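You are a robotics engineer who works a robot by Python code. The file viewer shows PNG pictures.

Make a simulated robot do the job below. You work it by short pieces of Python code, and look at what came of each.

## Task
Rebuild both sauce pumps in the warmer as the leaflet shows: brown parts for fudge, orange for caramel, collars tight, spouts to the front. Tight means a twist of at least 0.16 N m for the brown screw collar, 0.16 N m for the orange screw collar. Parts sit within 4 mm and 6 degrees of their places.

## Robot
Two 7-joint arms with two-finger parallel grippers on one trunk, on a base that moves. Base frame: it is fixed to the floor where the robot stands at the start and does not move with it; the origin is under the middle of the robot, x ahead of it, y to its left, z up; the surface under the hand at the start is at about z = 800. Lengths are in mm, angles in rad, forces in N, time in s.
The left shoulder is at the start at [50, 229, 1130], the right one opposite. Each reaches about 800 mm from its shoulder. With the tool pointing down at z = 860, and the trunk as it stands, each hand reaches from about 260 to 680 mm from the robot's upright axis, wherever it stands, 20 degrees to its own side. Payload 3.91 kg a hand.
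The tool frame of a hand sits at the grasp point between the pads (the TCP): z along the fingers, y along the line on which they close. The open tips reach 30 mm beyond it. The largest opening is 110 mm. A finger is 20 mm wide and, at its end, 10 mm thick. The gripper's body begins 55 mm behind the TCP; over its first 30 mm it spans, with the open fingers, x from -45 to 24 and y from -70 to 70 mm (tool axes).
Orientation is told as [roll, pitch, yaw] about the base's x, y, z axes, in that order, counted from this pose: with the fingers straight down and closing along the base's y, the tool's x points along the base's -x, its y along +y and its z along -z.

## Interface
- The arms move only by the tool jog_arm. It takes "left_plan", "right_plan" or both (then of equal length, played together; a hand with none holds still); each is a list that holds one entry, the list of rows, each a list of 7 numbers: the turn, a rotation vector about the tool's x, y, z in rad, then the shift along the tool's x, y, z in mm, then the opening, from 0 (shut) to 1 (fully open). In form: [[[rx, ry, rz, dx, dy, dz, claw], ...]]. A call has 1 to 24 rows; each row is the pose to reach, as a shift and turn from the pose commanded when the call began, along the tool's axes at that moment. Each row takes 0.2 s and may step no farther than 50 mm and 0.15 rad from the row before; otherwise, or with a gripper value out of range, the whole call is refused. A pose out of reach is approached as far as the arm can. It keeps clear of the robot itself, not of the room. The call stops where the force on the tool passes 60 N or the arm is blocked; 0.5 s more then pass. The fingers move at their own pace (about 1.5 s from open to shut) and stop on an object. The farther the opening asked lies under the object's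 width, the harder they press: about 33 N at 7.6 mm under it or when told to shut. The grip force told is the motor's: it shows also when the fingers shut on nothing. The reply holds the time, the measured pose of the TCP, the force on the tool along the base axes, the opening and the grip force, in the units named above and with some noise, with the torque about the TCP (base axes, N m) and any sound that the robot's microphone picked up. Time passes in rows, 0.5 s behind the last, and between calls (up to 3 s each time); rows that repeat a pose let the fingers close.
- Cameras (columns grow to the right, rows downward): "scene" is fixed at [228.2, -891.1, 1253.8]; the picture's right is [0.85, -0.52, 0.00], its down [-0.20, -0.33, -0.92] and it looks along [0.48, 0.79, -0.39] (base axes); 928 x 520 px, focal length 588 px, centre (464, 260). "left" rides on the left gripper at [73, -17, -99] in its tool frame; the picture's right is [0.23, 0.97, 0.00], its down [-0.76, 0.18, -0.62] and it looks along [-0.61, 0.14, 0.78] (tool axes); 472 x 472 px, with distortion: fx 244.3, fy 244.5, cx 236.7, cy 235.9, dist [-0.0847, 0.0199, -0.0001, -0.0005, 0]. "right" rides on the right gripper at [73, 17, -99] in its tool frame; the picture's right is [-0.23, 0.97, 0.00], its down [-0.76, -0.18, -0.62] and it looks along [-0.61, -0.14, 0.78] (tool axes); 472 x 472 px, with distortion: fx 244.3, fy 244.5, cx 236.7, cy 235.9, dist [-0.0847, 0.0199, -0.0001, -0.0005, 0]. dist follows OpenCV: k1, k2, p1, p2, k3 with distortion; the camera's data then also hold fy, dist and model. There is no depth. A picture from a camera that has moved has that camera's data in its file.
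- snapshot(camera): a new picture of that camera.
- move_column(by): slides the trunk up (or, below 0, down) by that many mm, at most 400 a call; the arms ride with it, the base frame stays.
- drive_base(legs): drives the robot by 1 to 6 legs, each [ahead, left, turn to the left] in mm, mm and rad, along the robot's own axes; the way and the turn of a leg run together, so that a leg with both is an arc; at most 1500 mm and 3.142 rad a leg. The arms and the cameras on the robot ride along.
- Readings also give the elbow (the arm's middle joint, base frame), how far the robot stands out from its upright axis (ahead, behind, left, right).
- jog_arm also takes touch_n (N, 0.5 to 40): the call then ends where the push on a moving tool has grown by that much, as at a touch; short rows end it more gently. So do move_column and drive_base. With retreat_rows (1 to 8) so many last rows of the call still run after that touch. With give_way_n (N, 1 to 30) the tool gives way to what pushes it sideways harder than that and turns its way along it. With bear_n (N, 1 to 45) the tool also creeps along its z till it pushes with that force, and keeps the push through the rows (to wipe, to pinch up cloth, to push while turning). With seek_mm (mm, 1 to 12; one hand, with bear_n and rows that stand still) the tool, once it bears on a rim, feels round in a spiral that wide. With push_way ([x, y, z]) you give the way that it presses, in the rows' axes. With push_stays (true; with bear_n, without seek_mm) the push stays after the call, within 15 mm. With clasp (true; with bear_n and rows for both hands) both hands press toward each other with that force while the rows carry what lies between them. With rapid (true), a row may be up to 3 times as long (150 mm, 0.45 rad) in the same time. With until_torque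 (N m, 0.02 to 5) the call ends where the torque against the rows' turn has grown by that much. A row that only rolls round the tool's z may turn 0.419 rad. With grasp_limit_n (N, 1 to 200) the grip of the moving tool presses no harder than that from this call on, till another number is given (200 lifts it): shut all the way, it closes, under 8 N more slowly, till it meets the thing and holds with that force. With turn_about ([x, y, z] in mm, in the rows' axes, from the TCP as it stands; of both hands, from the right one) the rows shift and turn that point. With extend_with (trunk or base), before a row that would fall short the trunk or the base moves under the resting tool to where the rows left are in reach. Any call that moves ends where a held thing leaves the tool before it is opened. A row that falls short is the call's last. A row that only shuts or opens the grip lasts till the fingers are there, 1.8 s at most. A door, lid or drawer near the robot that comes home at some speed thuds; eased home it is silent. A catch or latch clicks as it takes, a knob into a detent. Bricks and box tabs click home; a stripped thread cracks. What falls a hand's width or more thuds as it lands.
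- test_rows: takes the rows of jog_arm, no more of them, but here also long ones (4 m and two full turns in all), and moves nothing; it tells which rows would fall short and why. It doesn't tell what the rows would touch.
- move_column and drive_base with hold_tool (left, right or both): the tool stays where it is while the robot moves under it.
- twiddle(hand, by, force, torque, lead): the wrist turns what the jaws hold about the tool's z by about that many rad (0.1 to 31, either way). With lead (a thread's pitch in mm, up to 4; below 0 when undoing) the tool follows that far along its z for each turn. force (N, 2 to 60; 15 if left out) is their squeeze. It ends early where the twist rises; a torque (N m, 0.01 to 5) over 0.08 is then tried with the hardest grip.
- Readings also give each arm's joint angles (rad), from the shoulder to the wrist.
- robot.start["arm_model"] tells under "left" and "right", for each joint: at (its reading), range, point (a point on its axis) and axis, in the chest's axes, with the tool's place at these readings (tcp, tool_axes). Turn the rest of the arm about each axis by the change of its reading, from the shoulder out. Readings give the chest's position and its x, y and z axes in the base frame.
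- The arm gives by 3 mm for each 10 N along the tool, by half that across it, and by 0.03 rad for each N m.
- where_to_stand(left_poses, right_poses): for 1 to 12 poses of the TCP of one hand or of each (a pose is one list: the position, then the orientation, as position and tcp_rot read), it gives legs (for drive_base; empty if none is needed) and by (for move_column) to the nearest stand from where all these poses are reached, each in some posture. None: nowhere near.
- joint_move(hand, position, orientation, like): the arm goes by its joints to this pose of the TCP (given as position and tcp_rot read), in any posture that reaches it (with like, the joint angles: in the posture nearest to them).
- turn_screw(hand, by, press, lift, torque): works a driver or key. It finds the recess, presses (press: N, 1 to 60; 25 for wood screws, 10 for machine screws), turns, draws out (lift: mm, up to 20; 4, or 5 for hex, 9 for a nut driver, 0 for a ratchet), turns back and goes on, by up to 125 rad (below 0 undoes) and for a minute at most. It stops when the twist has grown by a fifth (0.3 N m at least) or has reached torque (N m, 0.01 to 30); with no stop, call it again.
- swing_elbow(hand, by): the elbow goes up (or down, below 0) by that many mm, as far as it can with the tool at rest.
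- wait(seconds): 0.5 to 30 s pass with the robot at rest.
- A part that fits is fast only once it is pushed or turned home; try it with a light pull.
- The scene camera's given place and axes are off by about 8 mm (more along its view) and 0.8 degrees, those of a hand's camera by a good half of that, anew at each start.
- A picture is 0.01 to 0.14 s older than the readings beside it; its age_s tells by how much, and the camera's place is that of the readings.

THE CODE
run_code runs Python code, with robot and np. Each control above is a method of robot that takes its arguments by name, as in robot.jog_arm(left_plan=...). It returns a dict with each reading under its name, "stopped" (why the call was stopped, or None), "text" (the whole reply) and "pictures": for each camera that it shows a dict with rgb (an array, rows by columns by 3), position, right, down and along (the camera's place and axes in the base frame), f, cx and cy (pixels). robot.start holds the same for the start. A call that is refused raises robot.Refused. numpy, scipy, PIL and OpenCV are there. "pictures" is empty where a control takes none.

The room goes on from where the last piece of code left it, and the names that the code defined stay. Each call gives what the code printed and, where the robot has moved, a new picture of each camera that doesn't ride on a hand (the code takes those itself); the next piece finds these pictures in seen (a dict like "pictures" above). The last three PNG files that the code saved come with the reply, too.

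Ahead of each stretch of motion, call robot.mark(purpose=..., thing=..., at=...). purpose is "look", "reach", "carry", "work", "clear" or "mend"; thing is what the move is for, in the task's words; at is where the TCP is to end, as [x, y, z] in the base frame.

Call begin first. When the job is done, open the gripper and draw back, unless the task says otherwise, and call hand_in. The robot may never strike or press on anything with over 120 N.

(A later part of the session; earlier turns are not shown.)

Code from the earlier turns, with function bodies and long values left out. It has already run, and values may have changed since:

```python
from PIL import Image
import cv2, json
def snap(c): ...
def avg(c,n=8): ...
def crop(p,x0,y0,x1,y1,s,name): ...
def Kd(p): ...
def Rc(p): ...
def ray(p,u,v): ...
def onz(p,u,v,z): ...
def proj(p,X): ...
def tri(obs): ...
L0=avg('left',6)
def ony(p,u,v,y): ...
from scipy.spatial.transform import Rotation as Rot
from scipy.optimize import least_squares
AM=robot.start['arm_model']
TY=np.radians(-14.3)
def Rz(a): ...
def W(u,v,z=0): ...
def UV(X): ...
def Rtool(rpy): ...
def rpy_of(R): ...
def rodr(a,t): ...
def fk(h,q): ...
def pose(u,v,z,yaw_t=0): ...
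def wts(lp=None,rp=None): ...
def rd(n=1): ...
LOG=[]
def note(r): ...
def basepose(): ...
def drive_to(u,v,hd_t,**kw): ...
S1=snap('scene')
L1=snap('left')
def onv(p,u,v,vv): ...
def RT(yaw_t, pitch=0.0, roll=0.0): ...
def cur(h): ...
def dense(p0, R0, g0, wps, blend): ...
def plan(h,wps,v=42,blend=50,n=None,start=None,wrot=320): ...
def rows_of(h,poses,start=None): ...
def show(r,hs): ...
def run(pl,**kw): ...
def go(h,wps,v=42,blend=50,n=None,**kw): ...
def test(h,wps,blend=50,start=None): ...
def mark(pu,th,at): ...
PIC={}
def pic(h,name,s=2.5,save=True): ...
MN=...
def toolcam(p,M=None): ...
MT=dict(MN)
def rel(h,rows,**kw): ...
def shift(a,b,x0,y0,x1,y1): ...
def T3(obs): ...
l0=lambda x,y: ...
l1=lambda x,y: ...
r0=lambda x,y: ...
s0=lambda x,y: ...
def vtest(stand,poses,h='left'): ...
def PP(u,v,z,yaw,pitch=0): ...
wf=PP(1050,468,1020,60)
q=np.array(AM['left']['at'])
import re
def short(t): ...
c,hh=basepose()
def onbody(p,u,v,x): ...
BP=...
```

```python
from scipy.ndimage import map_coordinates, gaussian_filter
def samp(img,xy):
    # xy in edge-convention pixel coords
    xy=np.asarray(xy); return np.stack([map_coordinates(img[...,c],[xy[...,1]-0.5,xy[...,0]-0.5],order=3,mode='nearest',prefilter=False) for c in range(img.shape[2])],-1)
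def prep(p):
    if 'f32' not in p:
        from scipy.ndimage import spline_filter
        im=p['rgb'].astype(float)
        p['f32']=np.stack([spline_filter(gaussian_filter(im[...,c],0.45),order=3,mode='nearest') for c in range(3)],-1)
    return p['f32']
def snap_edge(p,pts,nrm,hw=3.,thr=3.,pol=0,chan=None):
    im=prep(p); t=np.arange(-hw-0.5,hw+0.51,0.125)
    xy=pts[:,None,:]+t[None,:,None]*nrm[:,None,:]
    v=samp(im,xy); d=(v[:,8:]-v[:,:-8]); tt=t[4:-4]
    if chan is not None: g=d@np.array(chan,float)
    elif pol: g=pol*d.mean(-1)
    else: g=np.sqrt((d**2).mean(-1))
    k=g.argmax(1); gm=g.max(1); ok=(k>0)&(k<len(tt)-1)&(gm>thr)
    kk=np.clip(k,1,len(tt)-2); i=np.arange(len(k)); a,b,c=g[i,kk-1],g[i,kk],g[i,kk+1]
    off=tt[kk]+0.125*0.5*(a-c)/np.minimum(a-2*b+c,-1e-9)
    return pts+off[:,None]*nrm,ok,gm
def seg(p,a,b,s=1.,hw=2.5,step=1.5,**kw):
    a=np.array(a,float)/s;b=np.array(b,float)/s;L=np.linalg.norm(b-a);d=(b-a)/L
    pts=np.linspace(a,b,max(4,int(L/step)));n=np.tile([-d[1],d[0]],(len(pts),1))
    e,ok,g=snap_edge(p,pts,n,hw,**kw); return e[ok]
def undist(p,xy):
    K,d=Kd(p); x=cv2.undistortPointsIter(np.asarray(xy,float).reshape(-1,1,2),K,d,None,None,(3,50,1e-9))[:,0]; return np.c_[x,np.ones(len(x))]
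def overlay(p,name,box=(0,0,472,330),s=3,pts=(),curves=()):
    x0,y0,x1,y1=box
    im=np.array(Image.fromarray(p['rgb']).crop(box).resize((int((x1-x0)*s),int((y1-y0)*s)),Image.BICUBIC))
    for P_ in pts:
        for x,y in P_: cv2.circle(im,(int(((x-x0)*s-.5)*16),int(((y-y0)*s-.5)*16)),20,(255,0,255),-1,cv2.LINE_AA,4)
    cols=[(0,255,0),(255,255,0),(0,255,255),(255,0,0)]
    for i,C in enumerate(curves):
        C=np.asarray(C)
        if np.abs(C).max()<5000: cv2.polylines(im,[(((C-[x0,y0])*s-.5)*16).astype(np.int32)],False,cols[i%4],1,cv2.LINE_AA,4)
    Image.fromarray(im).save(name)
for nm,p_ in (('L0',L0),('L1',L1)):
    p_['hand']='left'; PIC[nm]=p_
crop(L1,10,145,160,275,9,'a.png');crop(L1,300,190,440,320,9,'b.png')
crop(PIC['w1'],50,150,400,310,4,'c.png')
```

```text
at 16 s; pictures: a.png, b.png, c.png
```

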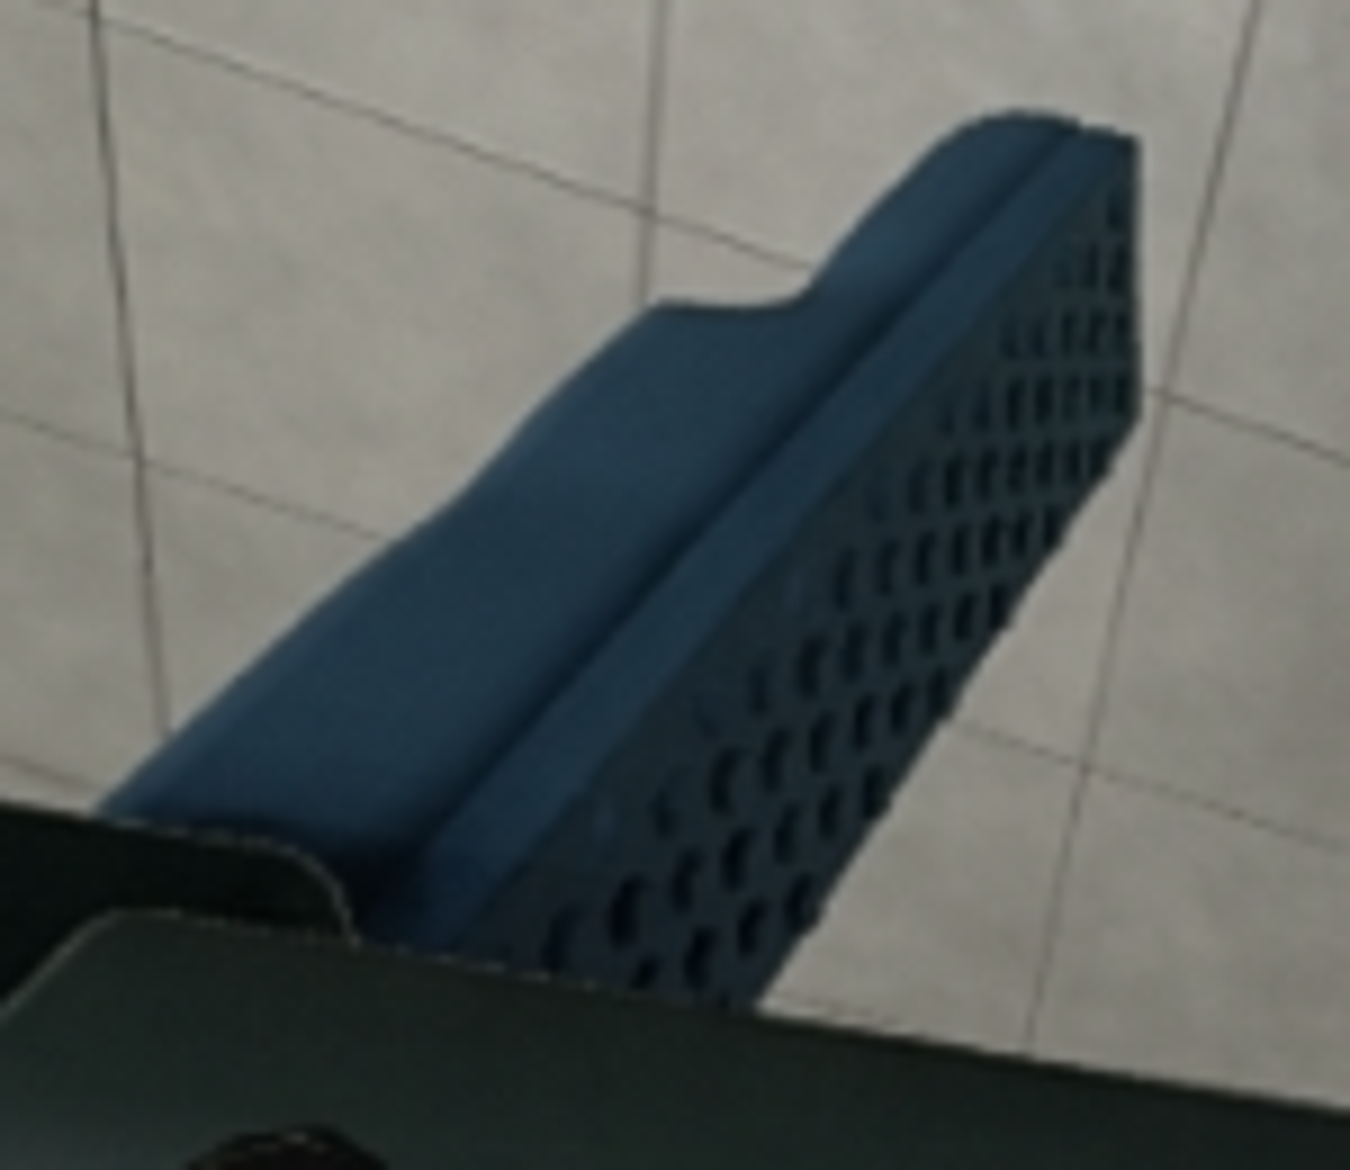

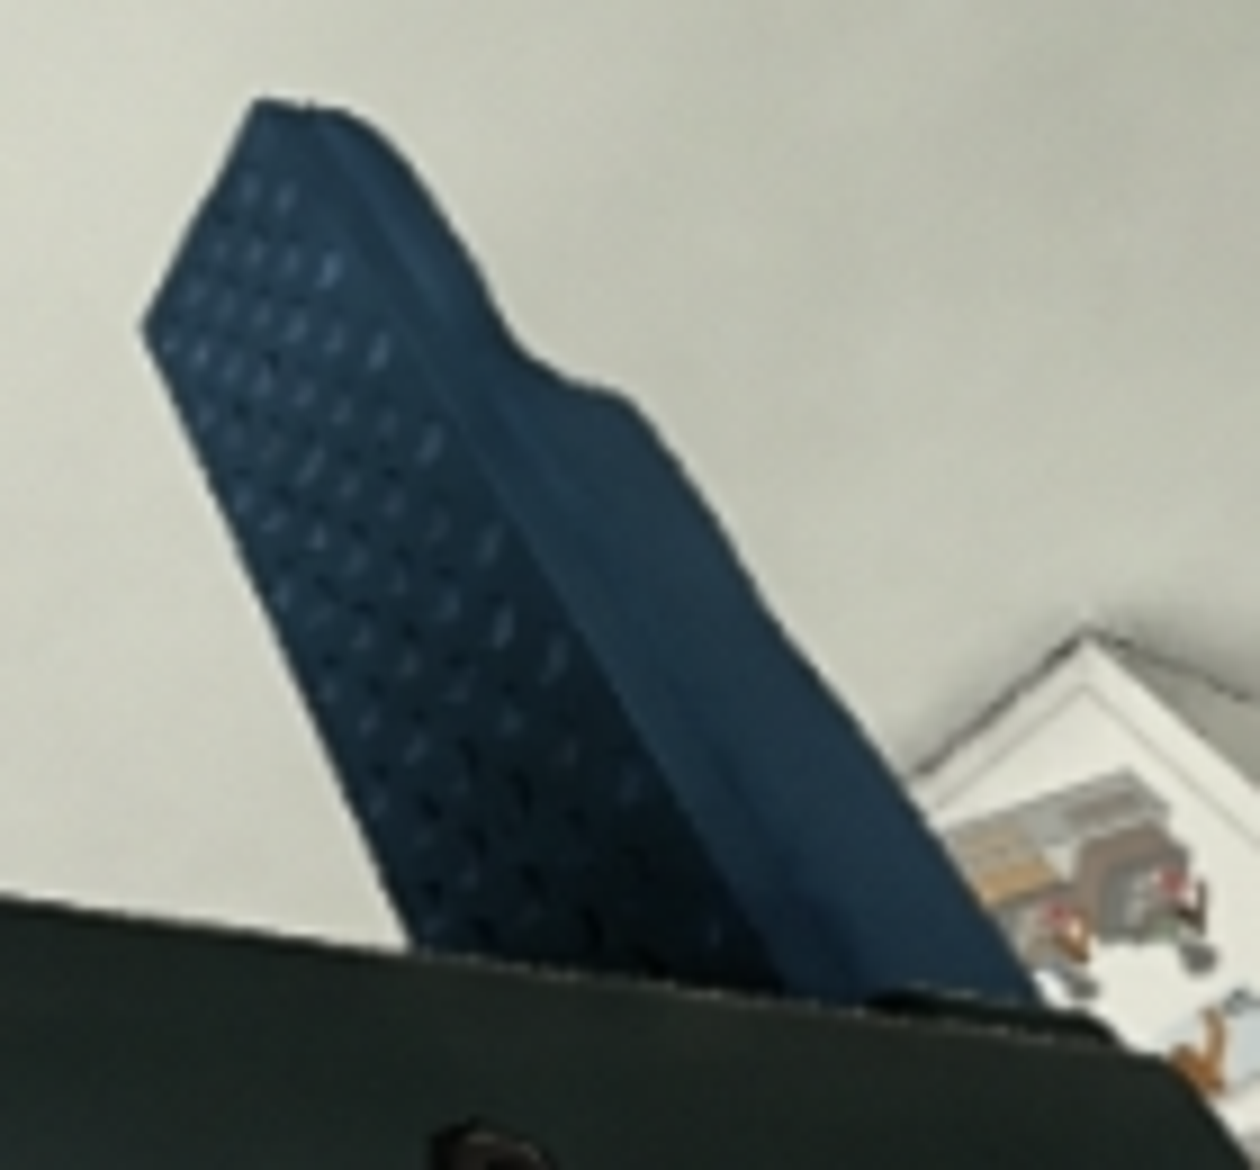

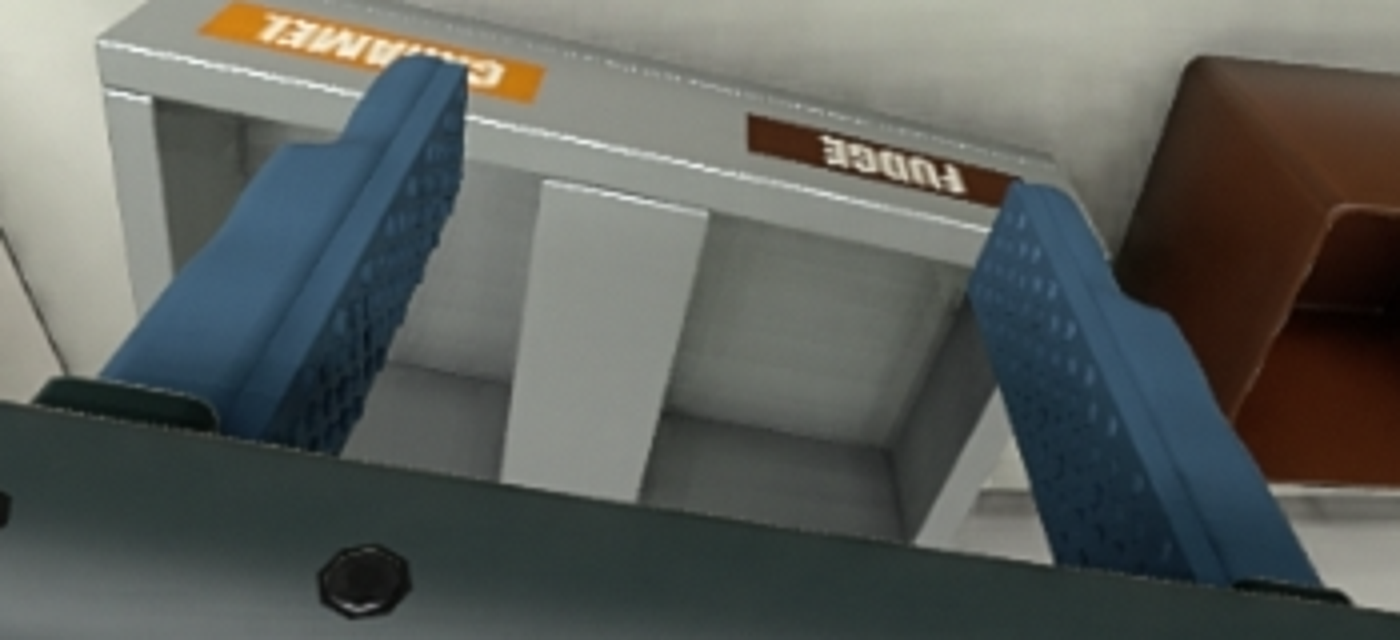

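```python
def S_(p,box,s,a,b,**kw):
    return seg(p,np.array(a)/s+box,np.array(b)/s+box,**kw)
FE=[] # (w,side,kind,pts)
A=np.array([10,145]);B=np.array([300,190]);C=np.array([50,150]);w1=PIC['w1']
for p_ in (L1,L0):
    FE+=[(110.1,-1,'tip',S_(p_,A,9,(1139,160),(1141,400),hw=1.5)),(110.1,-1,'far',S_(p_,A,9,(1125,445),(775,990),hw=1.5)),(110.1,-1,'near',S_(p_,A,9,(1100,185),(480,920),hw=1.2,thr=2)),
     (110.1,1,'tip',S_(p_,B,9,(245,125),(150,310),hw=1.5)),(110.1,1,'far',S_(p_,B,9,(155,350),(400,925),hw=1.5)),(110.1,1,'near',S_(p_,B,9,(480,480),(775,965),hw=1.2,thr=2))]
FE+=[(76.9,-1,'tip',S_(w1,C,4,(467,72),(464,175),hw=1.5)),(76.9,-1,'far',S_(w1,C,4,(455,200),(345,445),hw=1.5)),(76.9,-1,'near',S_(w1,C,4,(460,78),(272,430),hw=1.2,thr=2)),
     (76.9,1,'tip',S_(w1,C,4,(1010,192),(972,280),hw=1.5)),(76.9,1,'far',S_(w1,C,4,(973,305),(1052,555),hw=1.5)),(76.9,1,'near',S_(w1,C,4,(1040,230),(1190,570),hw=1.2,thr=2))]
FEu=[(w,s,k,undist(w1,P_)) for w,s,k,P_ in FE if len(P_)>2]
def line_res(xn,t,R,A,B):
    n=R.T@np.cross(np.array(A,float)-t,np.array(B,float)-t); return 244.4*(xn@n)/np.linalg.norm(n[:2])
def mount(x,h='left'): return MN[h][0]+x[:3],MN[h][1]@Rot.from_rotvec(np.radians(x[3:6])).as_matrix()
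def fres(x,g,hwid,splay):
    t,R=mount(x);out=[]
    for w,s,k,xn in FEu:
        y=s*(w/2+g);y2=y-s*splay
        A,B={'tip':((10,y,30),(-10,y,30)),'far':((-hwid,y,30),(-hwid,y2,-40)),'near':((hwid,y,30),(hwid,y2,-40))}[k]
        out.append(line_res(xn,t,R,A,B))
    return np.concatenate(out)
for free in (0,1):
    f=lambda x: np.r_[fres(x[:6],x[6],10+x[7],x[8])/0.3,x[:3]/4,x[3:6]/0.5,x[7]/1,x[8]/(0.01 if not free else 3)]
    s=least_squares(f,np.zeros(9),loss='soft_l1'); print(np.round(s.x,2).tolist(),np.std(fres(s.x[:6],s.x[6],10+s.x[7],s.x[8])),np.round(np.sqrt(np.diag(np.linalg.inv(s.jac.T@s.jac))),2).tolist())
```

```text
[-5.5, 1.83, 2.12, 0.56, 0.31, 0.37, 1.02, -0.21, 0.0] 0.23949769318949704 [0.08, 0.07, 0.15, 0.04, 0.03, 0.02, 0.05, 0.01, 0.01]
[-5.54, 1.84, 2.07, 0.58, 0.31, 0.37, 1.03, -0.21, 0.02] 0.23933270042405938 [0.23, 0.08, 0.37, 0.14, 0.03, 0.02, 0.09, 0.02, 0.13]
at 16 s; pictures: none, as the robot has not moved
```

```python
XM=np.array([-5.5,1.83,2.12,0.56,0.31,0.37]); MT['left']=mount(XM)
L0['tcp'],L0['Rt']=np.array(robot.start['left_position']),Rtool(robot.start['left_tcp_rot']);L0['w']=110.1
L1['tcp'],L1['Rt']=np.array(LOG[0]['left_position']),Rtool(LOG[0]['left_tcp_rot']);L1['w']=110.1
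WC=0.5
def toolpose(p,wc=None):
    wc=WC if wc is None else wc
    t,R=MN[p['hand']]; R1=Rot.from_matrix(Rc(p)).as_matrix()@R.T; t1=p['position']-R1@t
    Rm=p['Rt']@Rot.from_rotvec(wc*Rot.from_matrix(p['Rt'].T@R1).as_rotvec()).as_matrix()
    return Rz(-TY)@(wc*t1+(1-wc)*p['tcp']),Rz(-TY)@Rm      # in table frame
def cam(p,d=None,wc=None):
    # calibrated camera in table frame; d = (dt, drot deg) tweak of the tool pose
    t,R=toolpose(p,wc)
    if d is not None:
        t=t+d[:3]
        if len(d)>3: R=Rot.from_rotvec(np.radians(d[3:6])).as_matrix()@R
    q={k:p[k] for k in ('f','fy','cx','cy','dist')}; mt,mR=MT[p['hand']]
    q['position']=t+R@mt; q['right'],q['down'],q['along']=(R@mR).T; return q
def fproj(q,X):
    Y=(np.asarray(X,float)-q['position'])@Rc(q); x=Y[:,:2]/np.maximum(Y[:,2:],1); r2=np.minimum((x**2).sum(1,keepdims=True),3); d=q['dist']
    xd=x*(1+d[0]*r2+d[1]*r2*r2)+np.c_[2*d[2]*x[:,0]*x[:,1]+d[3]*(r2[:,0]+2*x[:,0]**2),d[2]*(r2[:,0]+2*x[:,1]**2)+2*d[3]*x[:,0]*x[:,1]]
    return xd*[q['f'],q['fy']]+[q['cx'],q['cy']]
def gmask(p,dil=2,zmax=30):
    m=np.zeros((472,472),np.uint8);q=toolcam(p)
    for s in (-1,1):
        for z0,z1,th in ((0,30,10.5),(-30,6,17),(-55,-25,20)):
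            if z0>=zmax: continue
            X=[(x,s*(p['w']/2+y),z) for x in (-10.5,10.5) for y in (0,th) for z in (z0,min(z1,zmax))]
            cv2.fillConvexPoly(m,cv2.convexHull(np.round(fproj(q,X)-0.5).astype(np.int32)),1)
    cv2.fillPoly(m,[np.array([(0,262),(22,245),(430,305),(448,330),(472,370),(472,472),(0,472)],np.int32)],1)
    m=cv2.dilate(m,np.ones((2*dil+1,2*dil+1),np.uint8)); m[:2]=1;m[:,:2]=1;m[:,-2:]=1
    return m
def lin(a,b,n=30,t0=0.05,t1=0.95):
    a=np.array(a,float);b=np.array(b,float); return a+np.linspace(t0,t1,n)[:,None]*(b-a)
def place(X,c,yaw): return np.asarray(X,float)@Rz(np.radians(yaw)).T+np.r_[c[0],c[1],c[2] if len(c)>2 else 0]
def efit(model,x0,sig,views,hws=(5,3,2,1.5),thr=4,extra=None,verbose=True):
    # model(x)-> list over views of (cam,{name:(pts,opts)}) ; x0,sig dicts
    keys=[k for k in x0 if sig.get(k,0)>0]; x=dict(x0); masks=[v.get('mask') if v.get('mask') is not None else gmask(v) for v in views]
    for hw in hws:
        obs=[]
        for vi,(q,cs) in enumerate(model(x)):
            for nme,c in cs.items():
                X,o=c if isinstance(c,tuple) else (c,{})
                uv=fproj(q,X);tg=np.gradient(uv,axis=0);tg/=np.linalg.norm(tg,axis=1,keepdims=True)+1e-9;nr=np.c_[-tg[:,1],tg[:,0]]
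                ins=(uv>3).all(1)&(uv<468).all(1);ij=np.clip(uv,0,471).astype(int)
                if not o.get('nomask'): ins&=masks[vi][ij[:,1],ij[:,0]]==0
                if o.get('mask') is not None: ins&=o['mask'][ij[:,1],ij[:,0]]==0
                if not ins.any(): continue
                e,ok,g=snap_edge(views[vi],uv,nr,min(hw,o.get('hw',99)),o.get('thr',thr),o.get('pol',0),o.get('chan')); ok&=ins
                if ok.any(): obs.append((vi,nme,ok,e[ok],nr[ok],o.get('w',1)))
        def res(z,split=False):
            xx=dict(x);xx.update(zip(keys,z));M=model(xx);out=[]
            for vi,nme,ok,e,nr,w in obs:
                q,cs=M[vi];c=cs[nme];X=c[0] if isinstance(c,tuple) else c
                out.append(((fproj(q,X[ok])-e)*nr).sum(1)*(1 if split else w/0.5))
            if split: return out
            r=np.concatenate(out); r=np.sign(r)*np.sqrt(np.log1p(r*r))
            return np.r_[r,[(xx[k]-x0[k])/sig[k] for k in keys],extra(xx) if extra else []]
        s=least_squares(res,[x[k] for k in keys],max_nfev=25); x.update(zip(keys,s.x))
    rr=res(s.x,True); sd=np.sqrt(np.diag(np.linalg.inv(s.jac.T@s.jac)))
    if verbose:
        print('  '.join(f'{k}={x[k]:.2f}({d:.2f})' for k,d in zip(keys,sd)))
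        if verbose>1: print('  '.join(f'{o[0]}{o[1]}:n{len(r)},{np.median(r):+.2f},{np.std(r):.2f}' for o,r in zip(obs,rr)))
        else: print('n',sum(map(len,rr)),'med|r|',np.median(np.abs(np.concatenate(rr))).round(2))
    efit.obs=obs; efit.M=model(x); efit.views=views
    return x
def eshow(vi,name,box=(0,0,472,330),s=3):
    q,cs=efit.M[vi]; overlay(efit.views[vi],name,box,s,[o[3] for o in efit.obs if o[0]==vi],[fproj(q,c[0] if isinstance(c,tuple) else c) for c in cs.values()])
def dv(x,i): return np.array([x.get(f'd{i}{a}',0) for a in 'xyzabc'])
def dsig(n,st=0.8,sr=0.08): return {f'd{i}{a}':(st if a in 'xyz' else sr) for i in range(n) for a in 'xyzabc'}
def dzero(n): return {k:0. for k in dsig(n)}
def warmer(x):
    h=x['wd']/2;d=x['dw']/2;o=d+x['ww'];z=x['zt'];f=x['zf'];rim=x['rim'];sr=x['sr']
    E=dict(front_in=lin((-h,-o,z),(-h,-d,z)),front_in2=lin((-h,d,z),(-h,o,z)),divr=lin((-h,-d,z),(h,-d,z)),divl=lin((-h,d,z),(h,d,z)),
      left_in=lin((-h,o,z),(h,o,z)),right_in=lin((-h,-o,z),(h,-o,z)),right_out=lin((-h-rim,-o-sr,z),(h,-o-sr,z)),left_out=lin((-h-rim,o+sr,z),(h,o+sr,z)),
      front_out=lin((-h-rim,-o,z),(-h-rim,o,z),60),fl_back=lin((h,d+15,f),(h,o,f)),fl_back2=lin((h,-o,f),(h,-d-15,f)),fl_left=lin((-h,o,f),(h,o,f)),fl_right=lin((-h,-o,f),(h,-o,f)),
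      back_in=lin((h,d,z),(h,o,z)),back_in2=lin((h,-o,z),(h,-d,z)))
    return {k:place(v,(x['wu'],x['wv']),x['wyaw']) for k,v in E.items()}
for nm in ('w1','w2'):
    q=cam(PIC[nm]); 
q1,q2=cam(PIC['w1']),cam(PIC['w2'])
for a,b in [((558,585),(666,180)),((682,607),(1064,299)),((818,785),(1108,803))]:
    print(tri([(q1,a[0]/3,a[1]/3),(q2,b[0]/3,b[1]/3)]))
XW=dict(wu=1028,wv=396,wyaw=-10.8,zt=868,zf=815,wd=126,ww=106,dw=48,rim=16,sr=12)
overlay(PIC['w1'],'a.png',curves=[fproj(q1,c) for c in warmer(XW).values()])
overlay(PIC['w2'],'b.png',curves=[fproj(q2,c) for c in warmer(XW).values()])
```

```text
(array([960.9, 387. , 870. ]), [array([0.3, 0.1]), array([-0.9, -0.3])])
(array([969.4, 432. , 868.7]), [array([0.4, 0.5]), array([-1.1, -1.6])])
(array([1097. ,  506.5,  823.7]), [array([ 0.1, -1.3]), array([-0.1,  2.5])])
at 16 s; pictures: a.png, b.png
```

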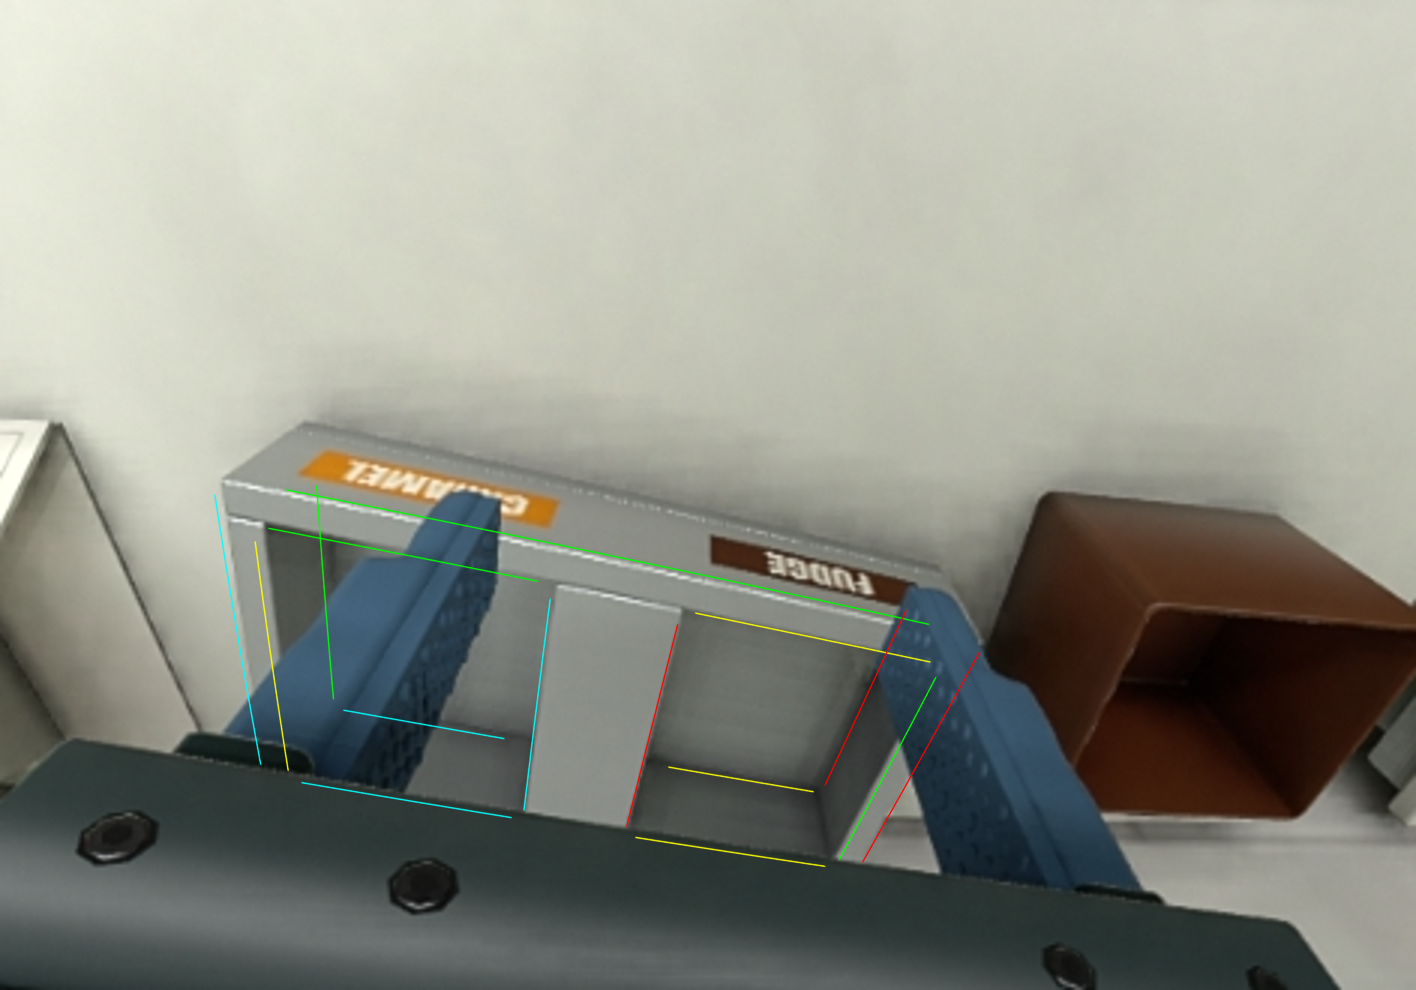

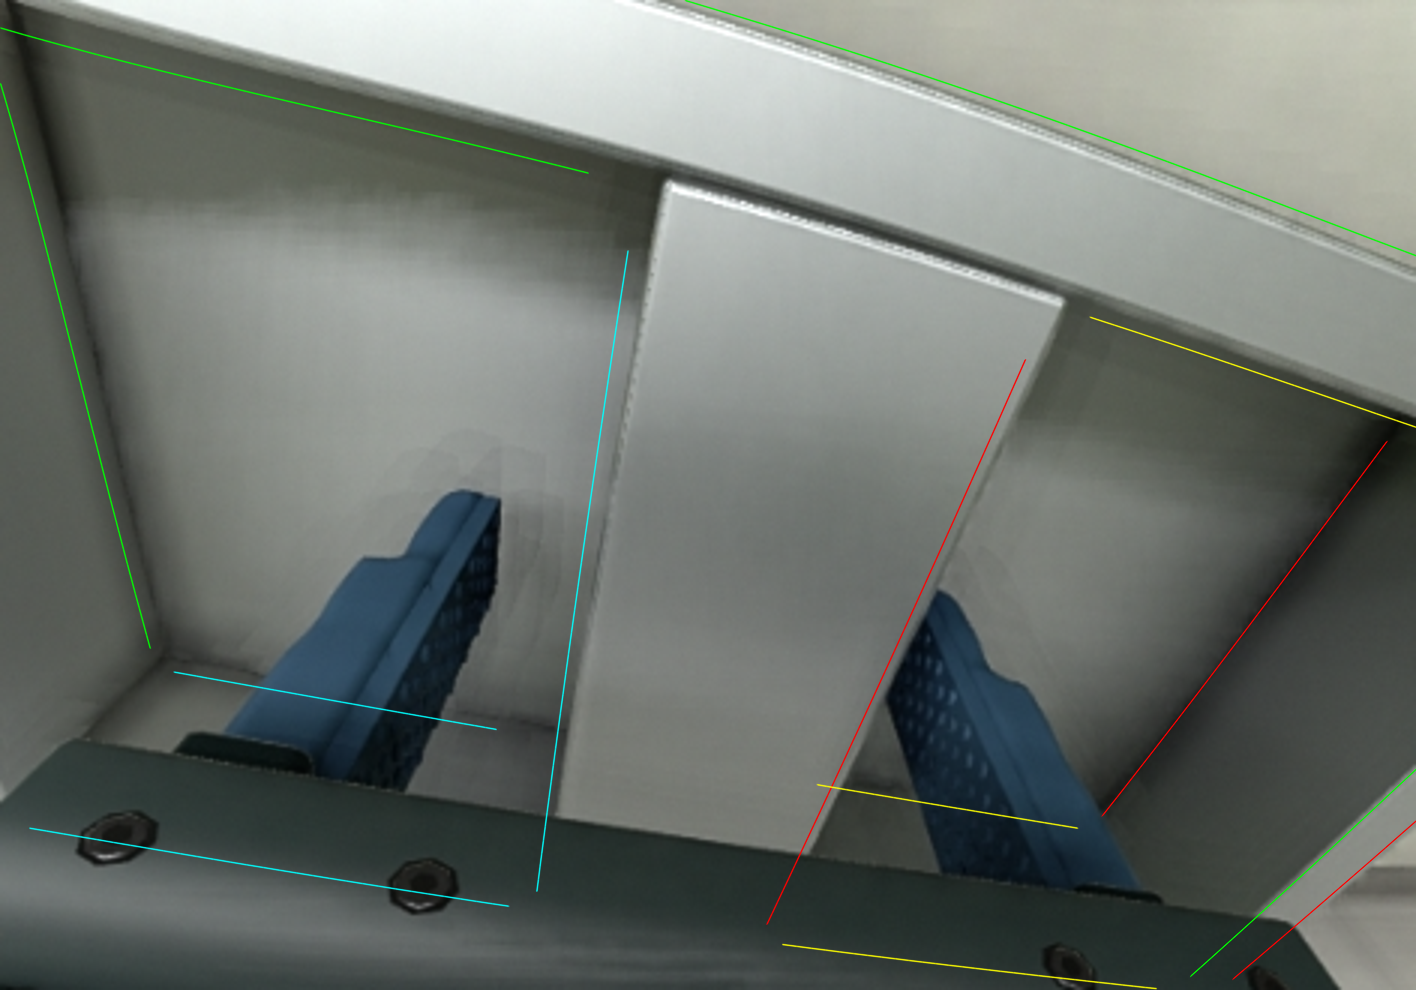

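```python
V=[PIC['w1'],PIC['w2'],PIC['w3']]
use=[['front_in','front_in2','divr','divl','left_in','right_in','right_out','left_out','fl_back','fl_back2'],['front_in','front_in2','divr','divl','left_in','left_out','fl_back2','fl_right','fl_left']]
use.append(use[1])
def m(x):
    E=warmer(x); return [(cam(p,dv(x,i)),{k:(E[k],dict(thr=1.5,w=0.5) if k.startswith('fl') else {}) for k in use[i]}) for i,p in enumerate(V)]
x0=dict(XW,wu=1027,wv=398,wyaw=-11.3,ww=104,**dzero(3))
x=efit(m,x0,dict(wu=5,wv=5,wyaw=2,zt=5,zf=10,wd=10,ww=5,dw=3,sr=3,**dsig(3)),V,hws=(7,4,2.5,2),verbose=2)
XW={k:x[k] for k in XW}
eshow(0,'a.png');eshow(1,'b.png')
```

```text
wu=1024.51(0.72)  wv=397.93(0.47)  wyaw=-11.22(0.05)  zt=868.78(0.83)  zf=816.05(1.06)  wd=122.90(0.69)  ww=102.55(0.53)  dw=47.14(0.25)  sr=14.10(0.18)  d0x=-0.22(0.63)  d0y=0.53(0.51)  d0z=-0.27(0.67)  d0a=-0.02(0.06)  d0b=-0.04(0.07)  d0c=-0.00(0.06)  d1x=0.58(0.51)  d1y=-0.74(0.47)  d1z=0.10(0.52)  d1a=-0.00(0.04)  d1b=0.04(0.07)  d1c=0.04(0.05)  d2x=-0.29(0.50)  d2y=0.21(0.47)  d2z=0.14(0.52)  d2a=-0.01(0.04)  d2b=0.05(0.07)  d2c=-0.02(0.05)
0front_in:n12,-0.02,0.23  0front_in2:n22,-0.08,0.12  0divr:n28,+0.01,0.14  0divl:n27,-0.06,0.17  0left_in:n15,+0.14,0.06  0right_in:n10,-0.69,0.12  0right_out:n14,+0.20,0.15  0left_out:n8,-0.11,0.46  0fl_back:n30,+0.28,0.39  0fl_back2:n11,+0.29,0.23  1front_in:n16,+0.02,0.18  1front_in2:n14,+0.04,0.14  1divr:n24,-0.04,0.71  1divl:n16,+0.05,0.88  1left_in:n10,-0.16,0.06  1left_out:n5,+0.30,0.11  1fl_back2:n5,-0.81,0.34  1fl_right:n21,+0.02,0.70  1fl_left:n26,+0.01,0.66  2front_in:n18,-0.02,0.13  2front_in2:n17,-0.02,0.14  2divr:n10,-0.07,0.69  2divl:n9,-0.04,0.84  2left_in:n11,-0.20,0.08  2left_out:n6,+0.24,0.11  2fl_back2:n11,-0.70,0.94  2fl_right:n26,-0.06,1.14  2fl_left:n27,+0.11,0.63
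at 16 s; pictures: a.png, b.png
```

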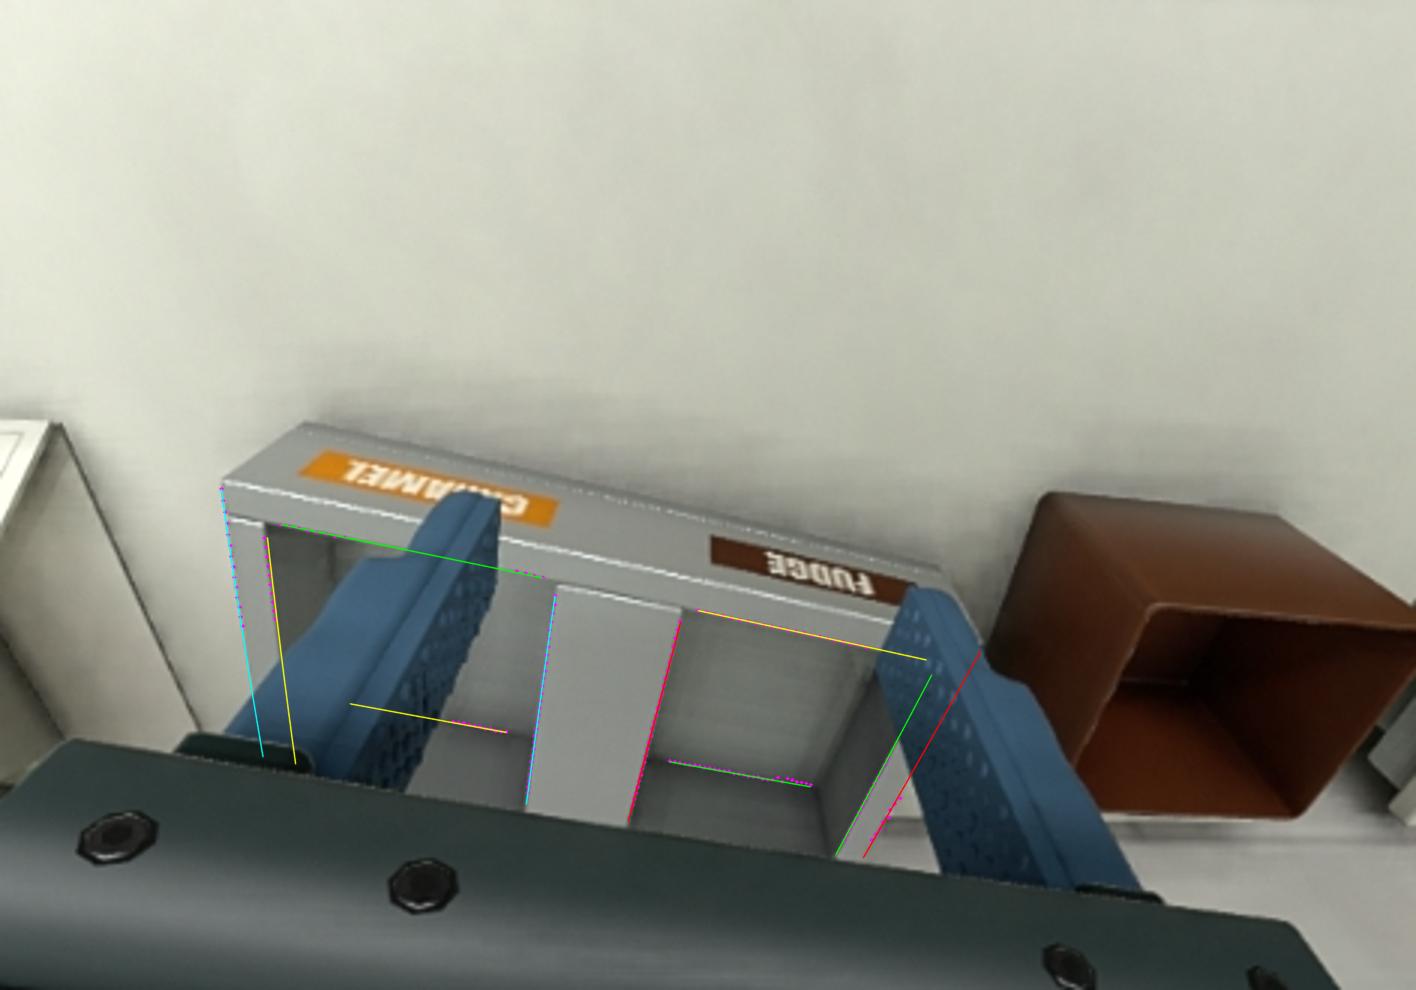

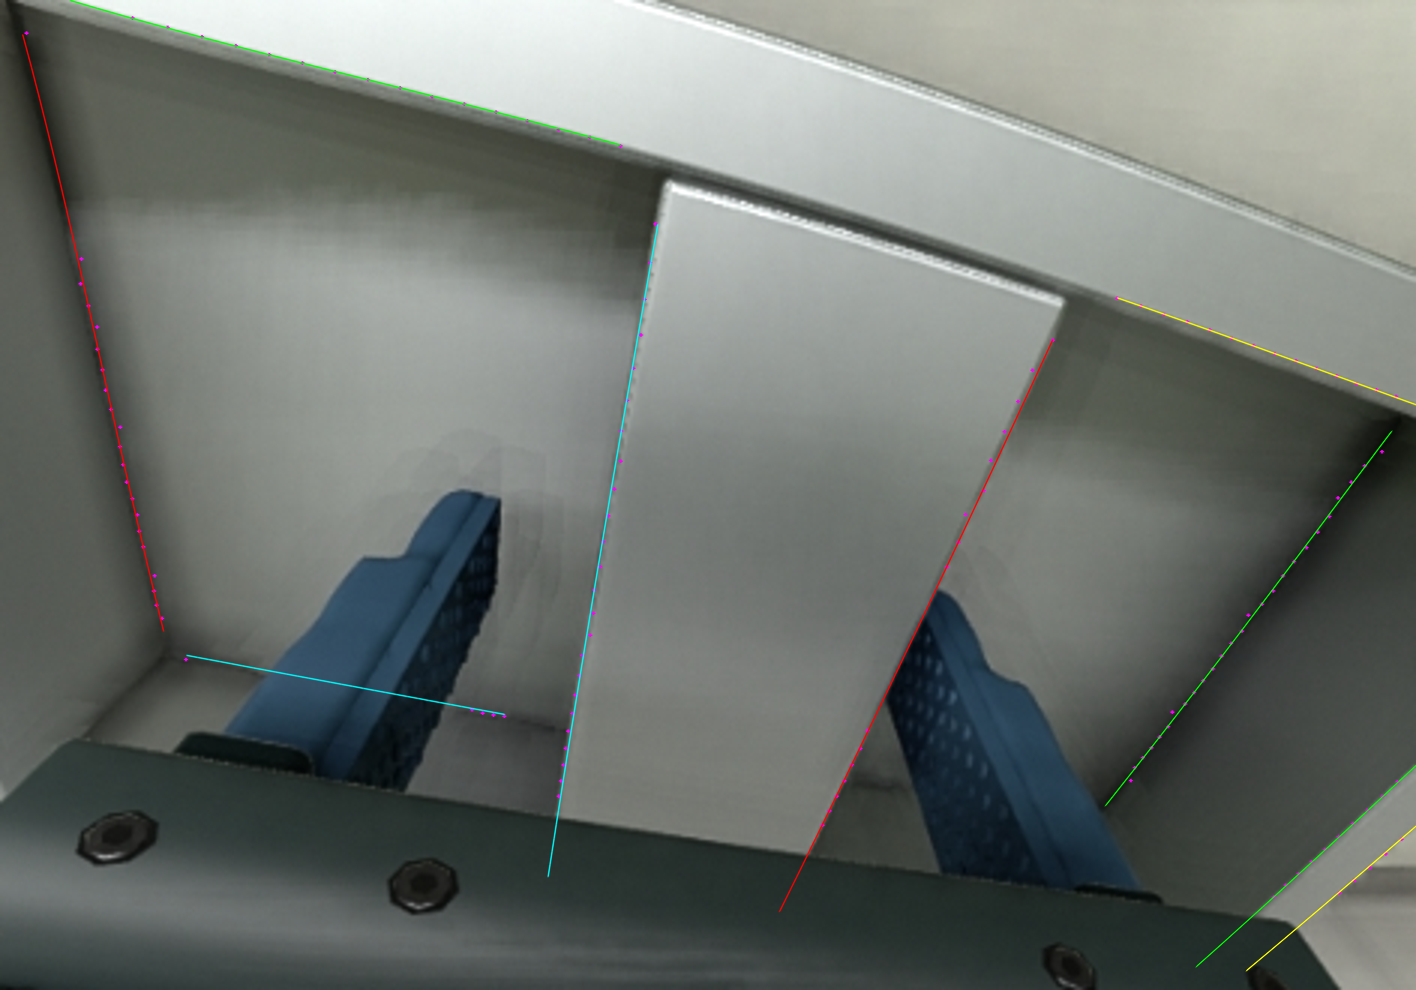

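```python
XW['wu']+=0.4
def jar(x,pre='j'):
    a=x['jl']/2;b=x['jw']/2;h=x['jh'];c=6
    E={}
    for nm,z in (('t',h),('b',0)):
        E[nm+'+x']=lin((a,-b+c,z),(a,b-c,z));E[nm+'-x']=lin((-a,-b+c,z),(-a,b-c,z))
        E[nm+'+y']=lin((-a+c,b,z),(a-c,b,z));E[nm+'-y']=lin((-a+c,-b,z),(a-c,-b,z))
    t=x.get('jt',2)
    E['i+x']=lin((a-t,-b+c,h),(a-t,b-c,h));E['i-x']=lin((-a+t,-b+c,h),(-a+t,b-c,h))
    E['i+y']=lin((-a+c,b-t,h),(a-c,b-t,h));E['i-y']=lin((-a+c,-b+t,h),(a-c,-b+t,h))
    return {k:place(v,(x['ju'],x['jv'],x['jz']),x['jyaw']) for k,v in E.items()}
V=[PIC['w1']]
def m(x):
    E=jar(x); return [(cam(V[0]),{k:E[k] for k in ['b+y','b-x','i+y','t-y','t+x','i-x']})]
x0=dict(ju=991,jv=647,jz=800,jyaw=88,jl=118,jw=98,jh=95,jt=2)
overlay(V[0],'b.png',(300,140,472,300),7,curves=[fproj(cam(V[0]),c) for c in jar(x0).values()])
x=efit(m,x0,dict(ju=10,jv=10,jyaw=5,jl=4,jw=4,jh=8),V,hws=(6,4,2.5,2),verbose=2)
eshow(0,'a.png',(300,140,472,300),7)
```

```text
ju=992.48(0.19)  jv=645.22(0.24)  jyaw=88.46(0.17)  jl=118.03(0.37)  jw=98.76(0.30)  jh=98.88(0.23)
0b+y:n30,+0.04,0.14  0b-x:n25,+0.00,0.12  0i+y:n28,-0.07,0.48  0t-y:n20,+0.00,0.16  0t+x:n24,-0.13,0.59  0i-x:n20,+0.02,0.22
at 16 s; pictures: b.png, a.png
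```

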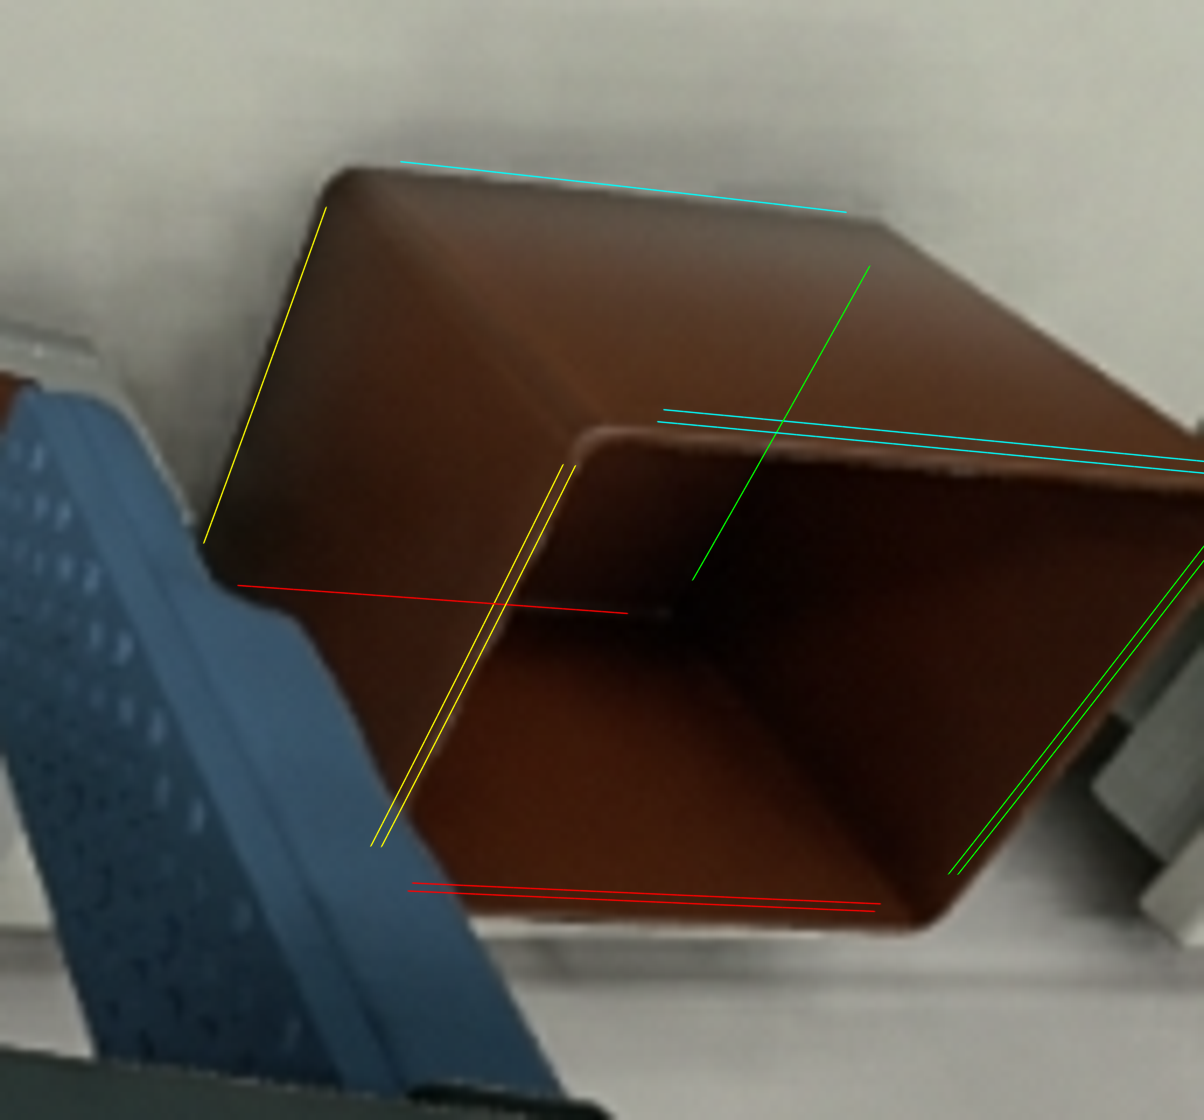

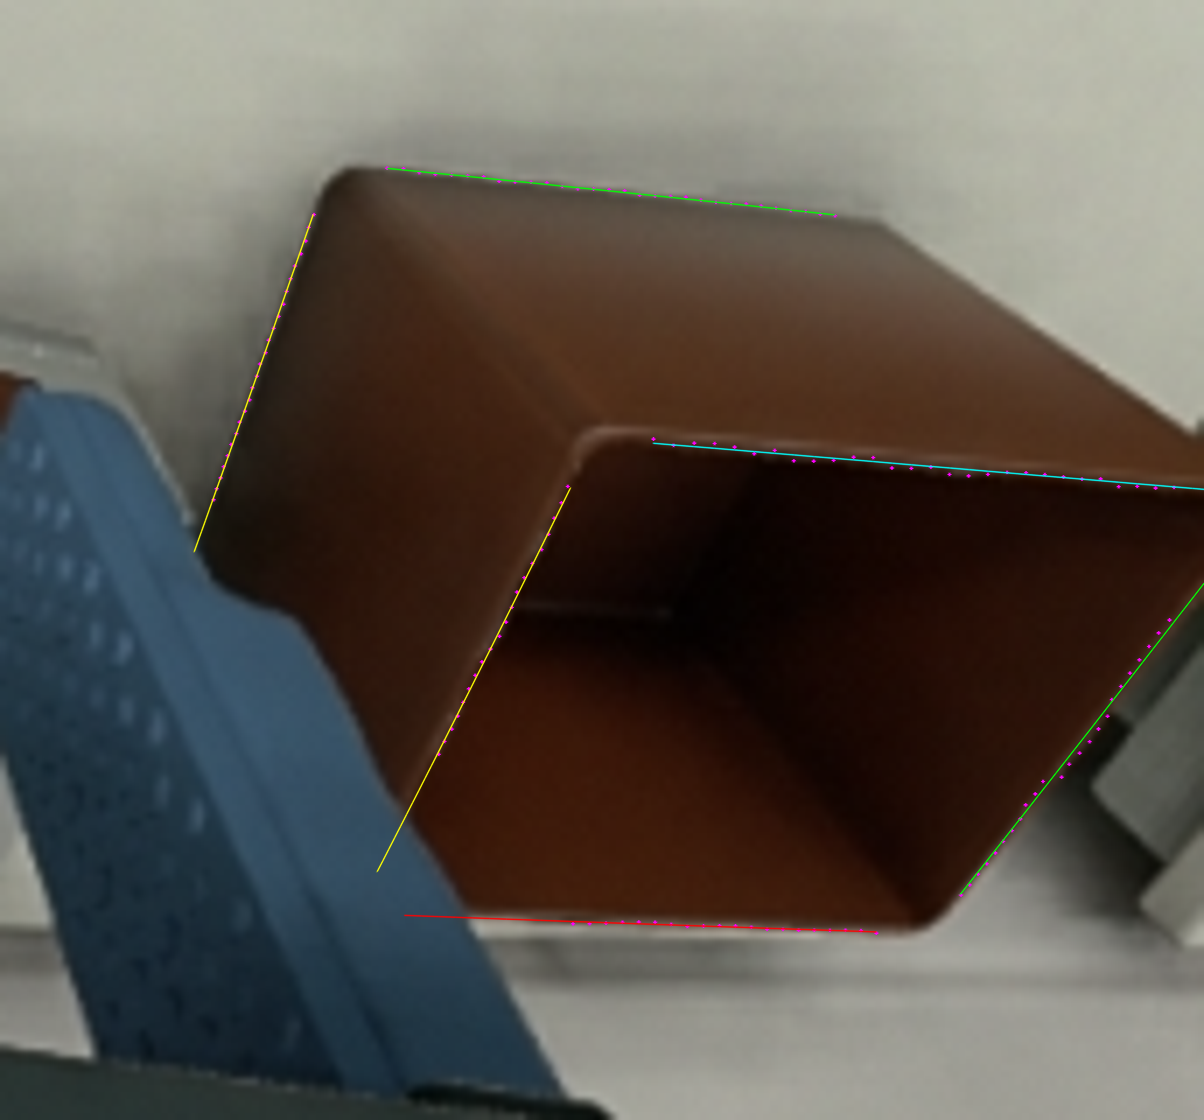

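```python
def hold(h,g,n=1):
    p,R=cur(h); return [(p,R,g)]*n
mark('clear','warmer',W(1026,397,900))
r=rel('left',[[0,0,0,0,0,0,0.6]])
mark('reach','brown jar',W(992.5,645.2,900))
wps=[(W(1022,398,935),RT(-11),0.8),(W(992.5,560,965),RT(50),1.0),(W(992.5,645.2,950),RT(88.5),1.0)]
test('left',wps,blend=35)
r=go('left',wps,blend=35)
p=pic('left','j1',3)
```

```text
left uvz [1025.1  396.3  865. ] rpy [ -0.1  -0.2 -11.1] F [-0.4  0.3 -1.1] M [-0.01, -0.03, -0.01] w 65.5 gf 0.1 q [1.24, 1.28, -1.38, 0.62, -1.52, 1.42, -2.62] elb [ 786.8  575.7 1098.5]
  t 17.5 stopped None {'left_mean force': [-0.24, 0.84, -1.61], 'right_mean force': [-0.04, -0.12, 0.19], "left joints allow a turn about the tool's z of": [0.349, -5.585]}
17 every row is in reach
left uvz [990.4 644.5 951.1] rpy [ 0.1  0.2 88.7] F [ 0.  -0.1 -0.1] M [0.0, -0.01, -0.01] w 109.9 gf 0.0 q [1.36, 2.07, -1.47, 1.3, -1.45, 1.52, -0.98] elb [ 732.   800.7 1151.8]
  t 21.3 stopped None {"left joints allow a turn about the tool's z of": [1.92, -4.014]}
j1 mount [ 73.1 -17.1 -98.1]
at 21 s; pictures: scene, j1.png
```

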